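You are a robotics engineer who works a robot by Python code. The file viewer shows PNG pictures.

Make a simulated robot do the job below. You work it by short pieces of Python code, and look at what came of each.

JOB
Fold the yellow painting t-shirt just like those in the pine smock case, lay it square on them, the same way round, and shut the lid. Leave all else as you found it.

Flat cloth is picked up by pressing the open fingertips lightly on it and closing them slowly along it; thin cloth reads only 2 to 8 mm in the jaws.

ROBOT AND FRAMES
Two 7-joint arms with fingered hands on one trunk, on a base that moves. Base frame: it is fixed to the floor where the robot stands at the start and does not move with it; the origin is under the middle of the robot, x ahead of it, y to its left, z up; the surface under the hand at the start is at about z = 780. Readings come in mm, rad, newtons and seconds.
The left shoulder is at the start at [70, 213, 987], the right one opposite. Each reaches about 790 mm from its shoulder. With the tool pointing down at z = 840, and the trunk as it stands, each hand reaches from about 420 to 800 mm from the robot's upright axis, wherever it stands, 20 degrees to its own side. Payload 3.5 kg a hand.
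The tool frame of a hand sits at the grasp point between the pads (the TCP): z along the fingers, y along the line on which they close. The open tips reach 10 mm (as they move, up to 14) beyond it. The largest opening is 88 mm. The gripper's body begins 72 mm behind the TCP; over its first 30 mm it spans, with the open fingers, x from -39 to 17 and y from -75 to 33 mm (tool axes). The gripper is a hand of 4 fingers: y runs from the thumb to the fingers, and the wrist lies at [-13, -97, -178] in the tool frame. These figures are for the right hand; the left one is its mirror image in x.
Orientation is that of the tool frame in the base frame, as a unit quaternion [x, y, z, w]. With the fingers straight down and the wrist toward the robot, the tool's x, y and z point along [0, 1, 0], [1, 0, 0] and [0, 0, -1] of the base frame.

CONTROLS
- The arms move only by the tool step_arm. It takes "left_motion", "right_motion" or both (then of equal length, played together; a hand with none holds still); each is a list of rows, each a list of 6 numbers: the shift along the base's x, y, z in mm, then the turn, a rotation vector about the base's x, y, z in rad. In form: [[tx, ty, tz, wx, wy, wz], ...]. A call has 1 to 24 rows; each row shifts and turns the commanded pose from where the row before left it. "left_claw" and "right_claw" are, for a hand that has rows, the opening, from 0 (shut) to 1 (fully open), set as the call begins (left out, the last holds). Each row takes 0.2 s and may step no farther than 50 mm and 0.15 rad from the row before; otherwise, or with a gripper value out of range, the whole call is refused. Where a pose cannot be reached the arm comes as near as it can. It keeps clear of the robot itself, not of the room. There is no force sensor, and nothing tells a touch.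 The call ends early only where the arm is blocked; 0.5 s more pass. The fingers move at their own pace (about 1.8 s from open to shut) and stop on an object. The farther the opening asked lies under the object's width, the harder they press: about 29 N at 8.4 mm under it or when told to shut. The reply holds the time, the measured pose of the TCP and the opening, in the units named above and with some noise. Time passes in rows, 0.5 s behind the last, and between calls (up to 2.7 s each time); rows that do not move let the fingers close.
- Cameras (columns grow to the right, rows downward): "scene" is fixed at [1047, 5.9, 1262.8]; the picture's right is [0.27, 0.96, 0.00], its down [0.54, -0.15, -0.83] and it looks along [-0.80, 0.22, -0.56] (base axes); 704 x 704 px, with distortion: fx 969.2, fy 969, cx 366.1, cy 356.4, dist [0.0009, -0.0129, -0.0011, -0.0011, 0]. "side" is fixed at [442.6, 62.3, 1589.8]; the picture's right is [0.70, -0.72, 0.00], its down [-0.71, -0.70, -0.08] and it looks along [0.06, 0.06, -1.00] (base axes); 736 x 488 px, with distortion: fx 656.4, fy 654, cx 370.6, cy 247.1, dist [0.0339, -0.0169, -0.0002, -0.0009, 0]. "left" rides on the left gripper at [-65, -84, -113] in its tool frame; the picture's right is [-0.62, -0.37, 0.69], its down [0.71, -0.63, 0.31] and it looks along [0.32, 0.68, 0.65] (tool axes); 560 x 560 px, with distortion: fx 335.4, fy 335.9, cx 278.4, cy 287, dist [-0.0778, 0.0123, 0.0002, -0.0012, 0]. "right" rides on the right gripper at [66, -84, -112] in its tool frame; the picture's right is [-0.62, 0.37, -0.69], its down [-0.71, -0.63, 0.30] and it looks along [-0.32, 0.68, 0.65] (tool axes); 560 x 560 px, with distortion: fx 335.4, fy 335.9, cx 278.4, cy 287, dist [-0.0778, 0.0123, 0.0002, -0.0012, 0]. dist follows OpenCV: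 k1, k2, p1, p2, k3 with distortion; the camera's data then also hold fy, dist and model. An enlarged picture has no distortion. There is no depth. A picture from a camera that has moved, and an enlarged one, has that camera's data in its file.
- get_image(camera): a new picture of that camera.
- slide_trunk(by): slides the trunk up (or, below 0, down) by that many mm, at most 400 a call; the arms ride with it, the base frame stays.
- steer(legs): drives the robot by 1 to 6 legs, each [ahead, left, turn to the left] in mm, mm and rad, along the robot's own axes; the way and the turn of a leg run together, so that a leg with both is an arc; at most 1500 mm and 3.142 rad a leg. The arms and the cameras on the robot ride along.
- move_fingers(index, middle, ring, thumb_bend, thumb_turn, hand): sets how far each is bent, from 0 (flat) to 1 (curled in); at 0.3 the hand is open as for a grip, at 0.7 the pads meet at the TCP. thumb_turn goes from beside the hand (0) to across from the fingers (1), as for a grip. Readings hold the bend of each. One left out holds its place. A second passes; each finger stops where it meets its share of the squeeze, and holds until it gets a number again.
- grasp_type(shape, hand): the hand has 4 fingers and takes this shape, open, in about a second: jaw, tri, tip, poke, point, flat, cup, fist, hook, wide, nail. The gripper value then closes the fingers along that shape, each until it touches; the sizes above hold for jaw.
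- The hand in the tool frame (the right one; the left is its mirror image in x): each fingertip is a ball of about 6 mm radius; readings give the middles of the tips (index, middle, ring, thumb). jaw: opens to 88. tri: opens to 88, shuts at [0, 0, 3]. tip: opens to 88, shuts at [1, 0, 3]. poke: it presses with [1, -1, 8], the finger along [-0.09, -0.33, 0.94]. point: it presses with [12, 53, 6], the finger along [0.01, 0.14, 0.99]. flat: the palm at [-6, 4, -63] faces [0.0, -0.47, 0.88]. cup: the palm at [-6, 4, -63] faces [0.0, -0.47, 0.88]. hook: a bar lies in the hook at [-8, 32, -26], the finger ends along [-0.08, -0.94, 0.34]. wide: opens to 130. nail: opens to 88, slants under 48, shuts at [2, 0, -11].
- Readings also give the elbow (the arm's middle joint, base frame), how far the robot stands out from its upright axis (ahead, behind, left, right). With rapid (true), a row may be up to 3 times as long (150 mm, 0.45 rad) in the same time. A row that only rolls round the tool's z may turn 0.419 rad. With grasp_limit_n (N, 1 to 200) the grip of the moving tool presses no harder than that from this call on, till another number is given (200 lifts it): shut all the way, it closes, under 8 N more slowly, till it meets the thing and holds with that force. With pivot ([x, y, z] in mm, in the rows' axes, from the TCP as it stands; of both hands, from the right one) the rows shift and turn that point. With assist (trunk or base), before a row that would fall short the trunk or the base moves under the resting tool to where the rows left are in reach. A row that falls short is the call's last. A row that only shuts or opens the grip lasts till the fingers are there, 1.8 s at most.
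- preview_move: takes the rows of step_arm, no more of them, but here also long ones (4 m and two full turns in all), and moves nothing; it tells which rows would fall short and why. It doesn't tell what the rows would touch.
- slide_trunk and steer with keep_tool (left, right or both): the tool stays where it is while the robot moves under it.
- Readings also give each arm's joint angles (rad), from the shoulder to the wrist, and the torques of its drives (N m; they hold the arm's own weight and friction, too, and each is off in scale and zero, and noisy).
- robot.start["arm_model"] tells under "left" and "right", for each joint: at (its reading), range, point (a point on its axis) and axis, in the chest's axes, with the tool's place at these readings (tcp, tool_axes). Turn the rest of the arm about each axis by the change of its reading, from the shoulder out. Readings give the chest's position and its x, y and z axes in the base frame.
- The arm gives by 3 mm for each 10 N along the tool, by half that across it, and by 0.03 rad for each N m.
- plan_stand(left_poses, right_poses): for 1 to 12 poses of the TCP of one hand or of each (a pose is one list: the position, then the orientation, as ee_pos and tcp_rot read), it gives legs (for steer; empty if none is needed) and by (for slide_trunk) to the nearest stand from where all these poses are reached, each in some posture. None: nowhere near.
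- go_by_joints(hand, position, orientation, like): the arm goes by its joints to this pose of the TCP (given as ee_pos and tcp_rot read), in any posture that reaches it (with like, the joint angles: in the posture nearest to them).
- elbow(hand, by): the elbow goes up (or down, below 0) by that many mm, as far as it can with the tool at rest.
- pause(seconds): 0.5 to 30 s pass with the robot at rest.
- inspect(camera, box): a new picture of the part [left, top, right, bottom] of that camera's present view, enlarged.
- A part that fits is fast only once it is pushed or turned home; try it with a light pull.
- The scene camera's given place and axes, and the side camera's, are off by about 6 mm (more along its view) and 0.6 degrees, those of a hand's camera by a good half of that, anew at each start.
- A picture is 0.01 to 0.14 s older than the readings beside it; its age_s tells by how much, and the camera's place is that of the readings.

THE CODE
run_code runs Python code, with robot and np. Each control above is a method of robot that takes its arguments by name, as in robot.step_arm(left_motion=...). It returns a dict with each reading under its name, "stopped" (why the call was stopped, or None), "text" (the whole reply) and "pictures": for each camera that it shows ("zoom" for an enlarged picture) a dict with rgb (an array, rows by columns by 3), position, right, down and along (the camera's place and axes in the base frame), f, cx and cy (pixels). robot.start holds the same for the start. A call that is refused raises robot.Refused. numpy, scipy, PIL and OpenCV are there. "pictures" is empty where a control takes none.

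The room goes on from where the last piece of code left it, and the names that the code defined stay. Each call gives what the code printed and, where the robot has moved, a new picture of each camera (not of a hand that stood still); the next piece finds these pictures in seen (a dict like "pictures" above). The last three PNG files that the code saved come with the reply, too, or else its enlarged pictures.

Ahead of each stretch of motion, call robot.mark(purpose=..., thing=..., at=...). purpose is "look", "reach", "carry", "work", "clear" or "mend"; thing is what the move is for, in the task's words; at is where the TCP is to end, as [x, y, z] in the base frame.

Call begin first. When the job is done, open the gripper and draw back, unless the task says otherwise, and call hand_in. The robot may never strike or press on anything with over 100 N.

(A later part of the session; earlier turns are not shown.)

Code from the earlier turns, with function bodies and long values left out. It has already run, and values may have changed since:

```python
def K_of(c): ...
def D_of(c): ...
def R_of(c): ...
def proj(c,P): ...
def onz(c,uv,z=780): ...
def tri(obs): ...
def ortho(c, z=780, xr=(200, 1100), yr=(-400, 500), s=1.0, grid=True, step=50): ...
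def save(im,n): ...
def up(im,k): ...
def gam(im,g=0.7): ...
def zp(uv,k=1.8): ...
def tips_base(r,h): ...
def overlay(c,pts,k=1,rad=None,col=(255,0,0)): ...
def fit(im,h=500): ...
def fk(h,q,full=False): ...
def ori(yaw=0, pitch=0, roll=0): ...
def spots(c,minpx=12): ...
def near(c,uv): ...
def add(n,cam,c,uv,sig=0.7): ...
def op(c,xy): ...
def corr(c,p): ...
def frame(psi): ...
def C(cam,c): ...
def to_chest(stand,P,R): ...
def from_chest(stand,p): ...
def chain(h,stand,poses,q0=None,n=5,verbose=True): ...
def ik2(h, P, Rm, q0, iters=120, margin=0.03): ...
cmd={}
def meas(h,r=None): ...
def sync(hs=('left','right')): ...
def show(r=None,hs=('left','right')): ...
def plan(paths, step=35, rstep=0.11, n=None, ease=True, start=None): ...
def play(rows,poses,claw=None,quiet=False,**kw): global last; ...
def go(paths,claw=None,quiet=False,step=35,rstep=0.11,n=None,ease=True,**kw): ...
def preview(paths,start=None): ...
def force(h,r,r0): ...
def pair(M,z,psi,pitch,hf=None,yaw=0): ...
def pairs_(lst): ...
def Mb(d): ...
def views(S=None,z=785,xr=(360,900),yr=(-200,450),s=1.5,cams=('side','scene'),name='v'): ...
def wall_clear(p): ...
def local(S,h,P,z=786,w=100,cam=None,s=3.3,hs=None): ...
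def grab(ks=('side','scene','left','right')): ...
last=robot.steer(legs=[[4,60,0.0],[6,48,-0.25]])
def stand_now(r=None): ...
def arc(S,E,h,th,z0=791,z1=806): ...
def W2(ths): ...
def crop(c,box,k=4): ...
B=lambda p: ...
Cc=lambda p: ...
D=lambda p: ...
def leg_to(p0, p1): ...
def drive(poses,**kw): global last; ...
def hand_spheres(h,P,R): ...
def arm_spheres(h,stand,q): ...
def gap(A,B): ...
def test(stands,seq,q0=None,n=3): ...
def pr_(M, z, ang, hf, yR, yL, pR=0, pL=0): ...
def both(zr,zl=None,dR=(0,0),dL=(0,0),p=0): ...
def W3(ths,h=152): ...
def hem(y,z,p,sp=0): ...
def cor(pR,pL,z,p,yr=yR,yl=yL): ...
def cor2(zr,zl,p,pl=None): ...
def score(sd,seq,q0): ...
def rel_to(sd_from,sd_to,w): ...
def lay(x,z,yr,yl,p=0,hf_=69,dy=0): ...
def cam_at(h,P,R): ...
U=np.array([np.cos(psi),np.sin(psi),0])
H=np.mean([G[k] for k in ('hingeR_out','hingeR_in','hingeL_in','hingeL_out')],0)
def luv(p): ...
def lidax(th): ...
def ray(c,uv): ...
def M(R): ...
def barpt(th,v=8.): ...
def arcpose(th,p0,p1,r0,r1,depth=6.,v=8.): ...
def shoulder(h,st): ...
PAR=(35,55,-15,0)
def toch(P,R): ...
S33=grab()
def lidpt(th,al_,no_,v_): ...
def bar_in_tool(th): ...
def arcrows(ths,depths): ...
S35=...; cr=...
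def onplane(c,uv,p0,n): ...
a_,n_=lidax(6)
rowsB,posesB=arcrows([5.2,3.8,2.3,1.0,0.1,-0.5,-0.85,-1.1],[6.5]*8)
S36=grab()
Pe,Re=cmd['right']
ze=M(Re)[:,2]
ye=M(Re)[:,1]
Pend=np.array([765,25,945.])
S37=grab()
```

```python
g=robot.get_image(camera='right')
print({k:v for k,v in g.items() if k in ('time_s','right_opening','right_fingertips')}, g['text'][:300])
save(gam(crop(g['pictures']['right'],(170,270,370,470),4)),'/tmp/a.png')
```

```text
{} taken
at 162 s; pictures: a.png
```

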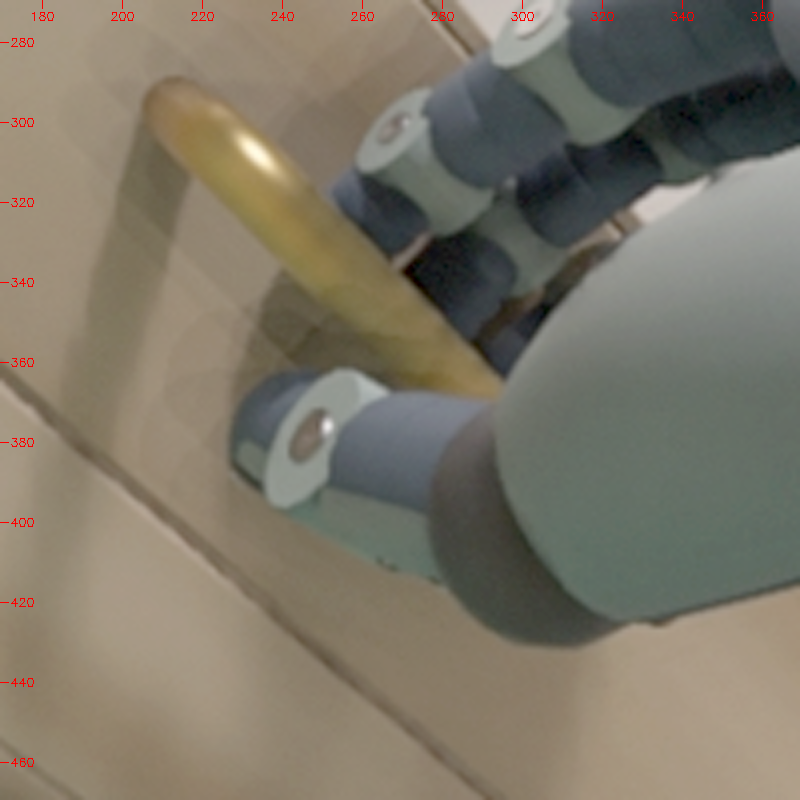

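```python
robot.mark(purpose="clear",thing="the lid's handle",at=[float(v) for v in Pend])
go({'right':[(Pe-0.5*ye-30*ze,Re),(Pend,ori(3.7,50,0))]},claw=1.0,n=9)
S38=grab()
save(up(gam(S38['right']['rgb']),2),'/tmp/a.png'); save(gam(crop(S38['left'],(140,90,360,380),4)),'/tmp/b.png')
save(np.hstack([gam(crop(S33['side'],(536,0,736,160),3)),gam(crop(S38['side'],(536,0,736,160),3))]),'/tmp/c.png')
```

```text
t 165.1 stopped None base [767.4, 476.0, -1.124] chest z 1127.8
  right [765.7  25.6 943.3] lag [ 0.7  0.6 -1.7] [-0.001 -0.005  0.001] open 81.9 elbow [356.7, 159.9, 1112.3] q [ 1.5   1.54  1.09  2.08 -0.22 -0.67 -1.95]
at 165 s; pictures: scene, right, side, a.png, b.png, c.png
```

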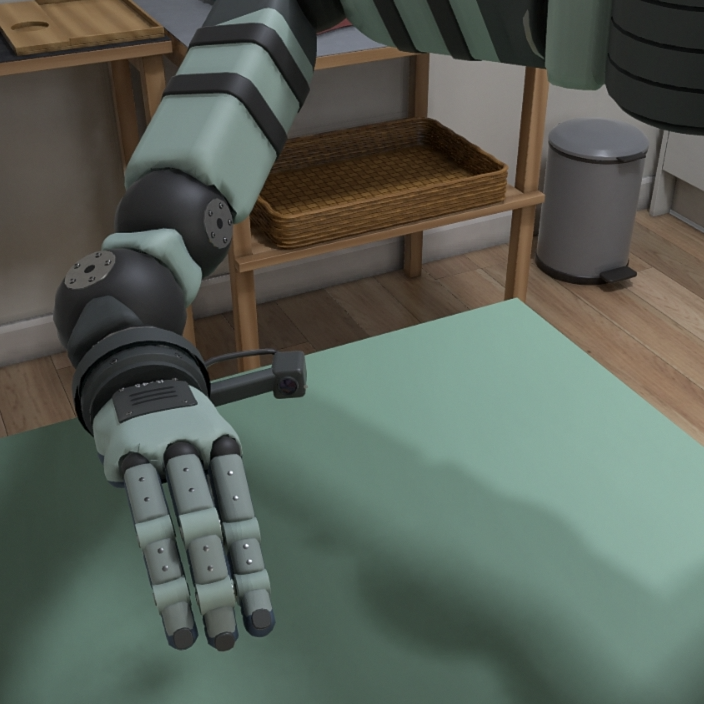

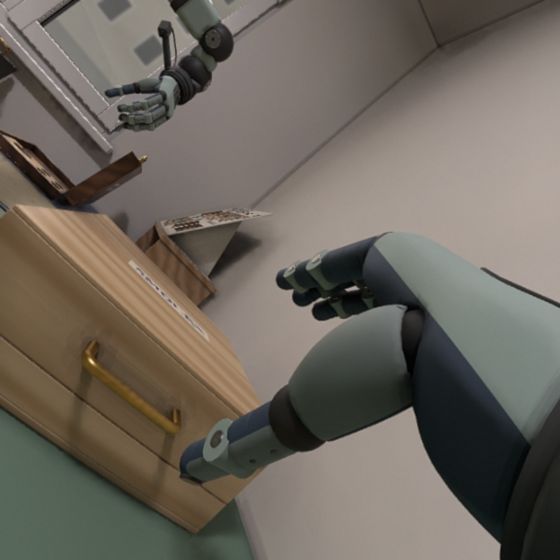

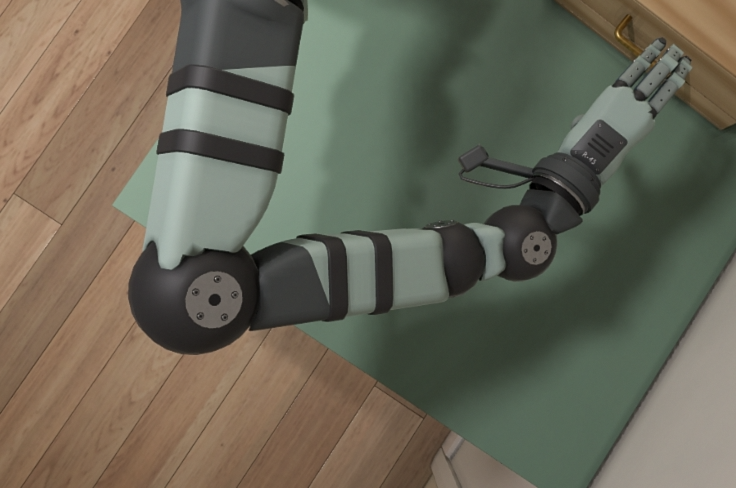

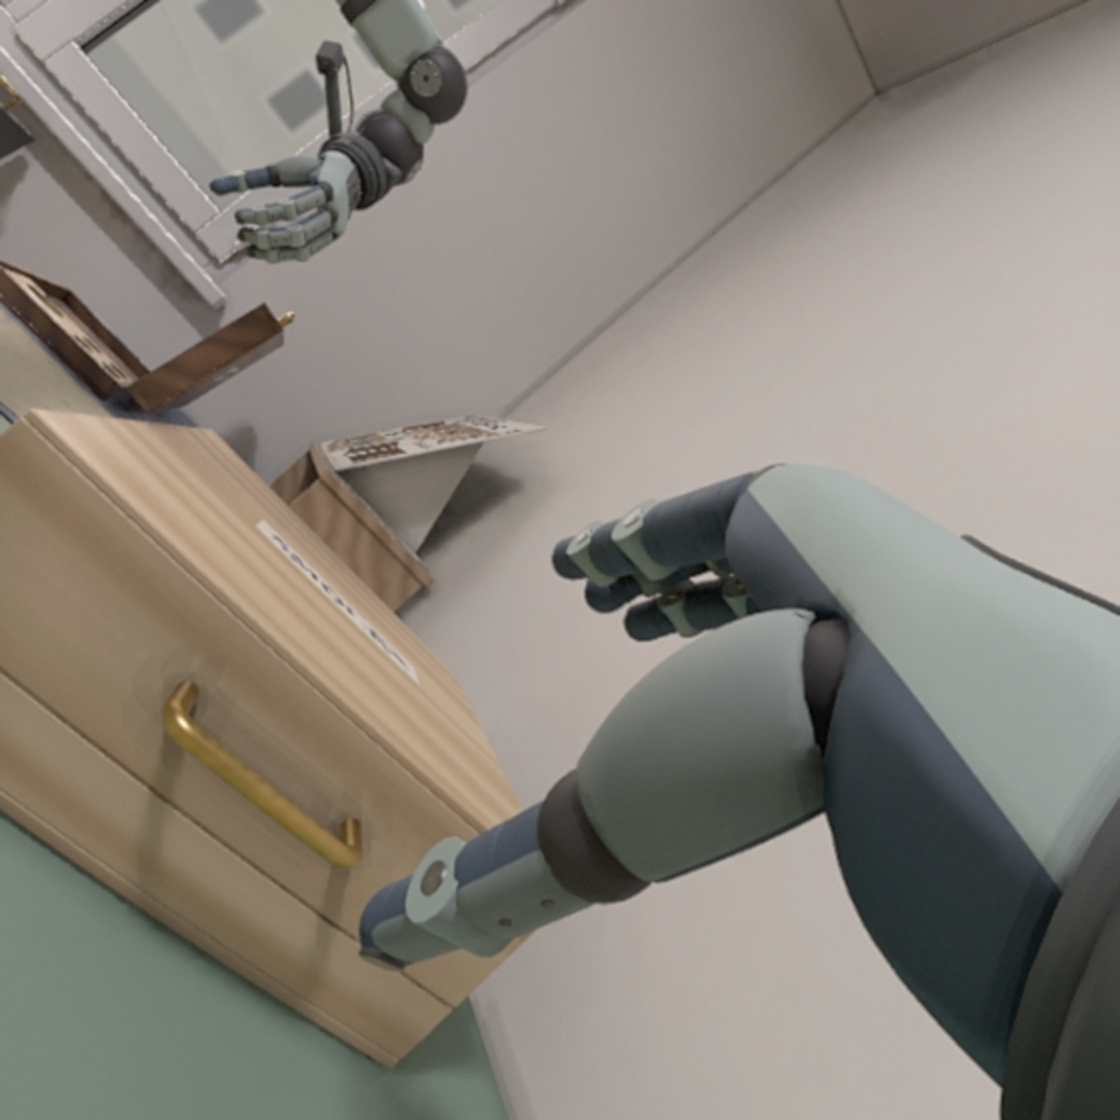

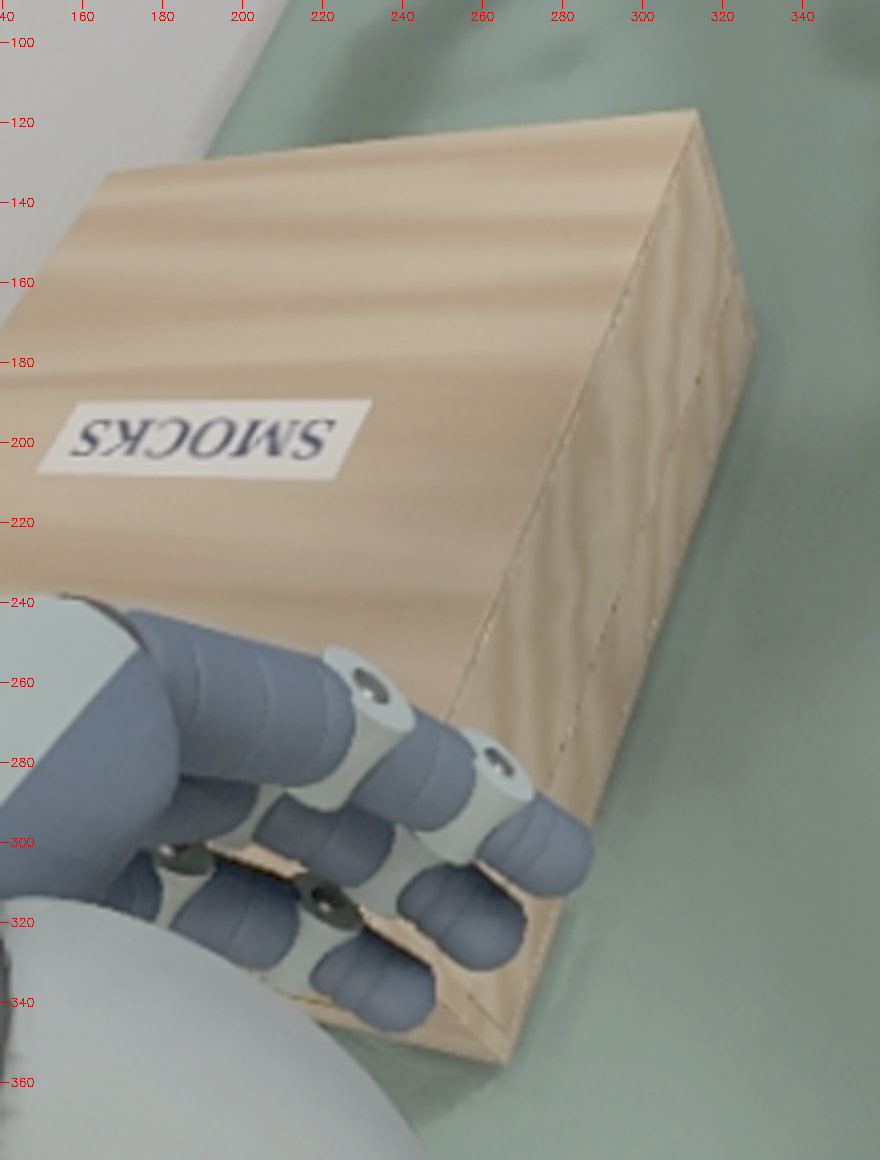

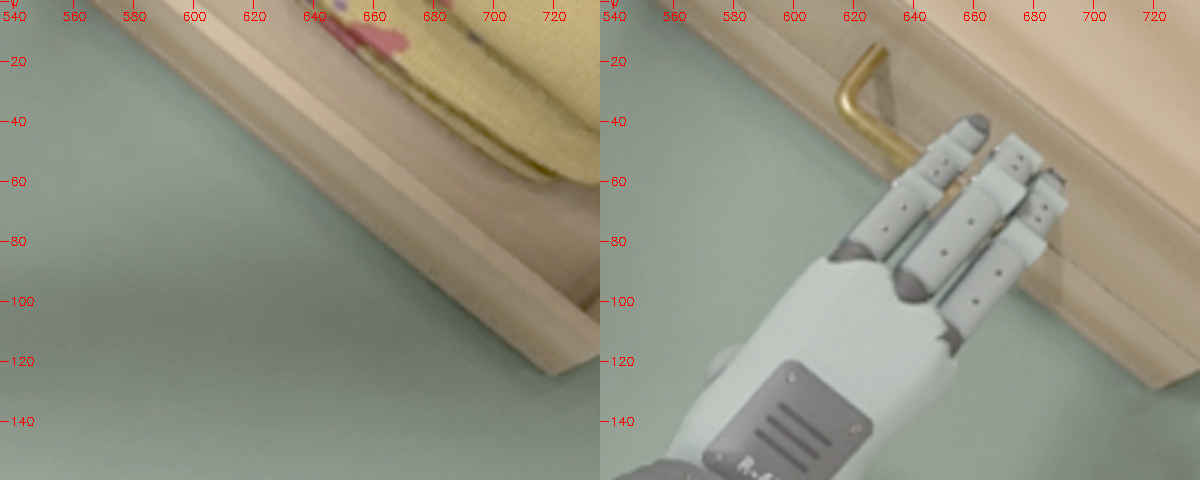

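Request:
hand_in()

```text
Handed in.
```

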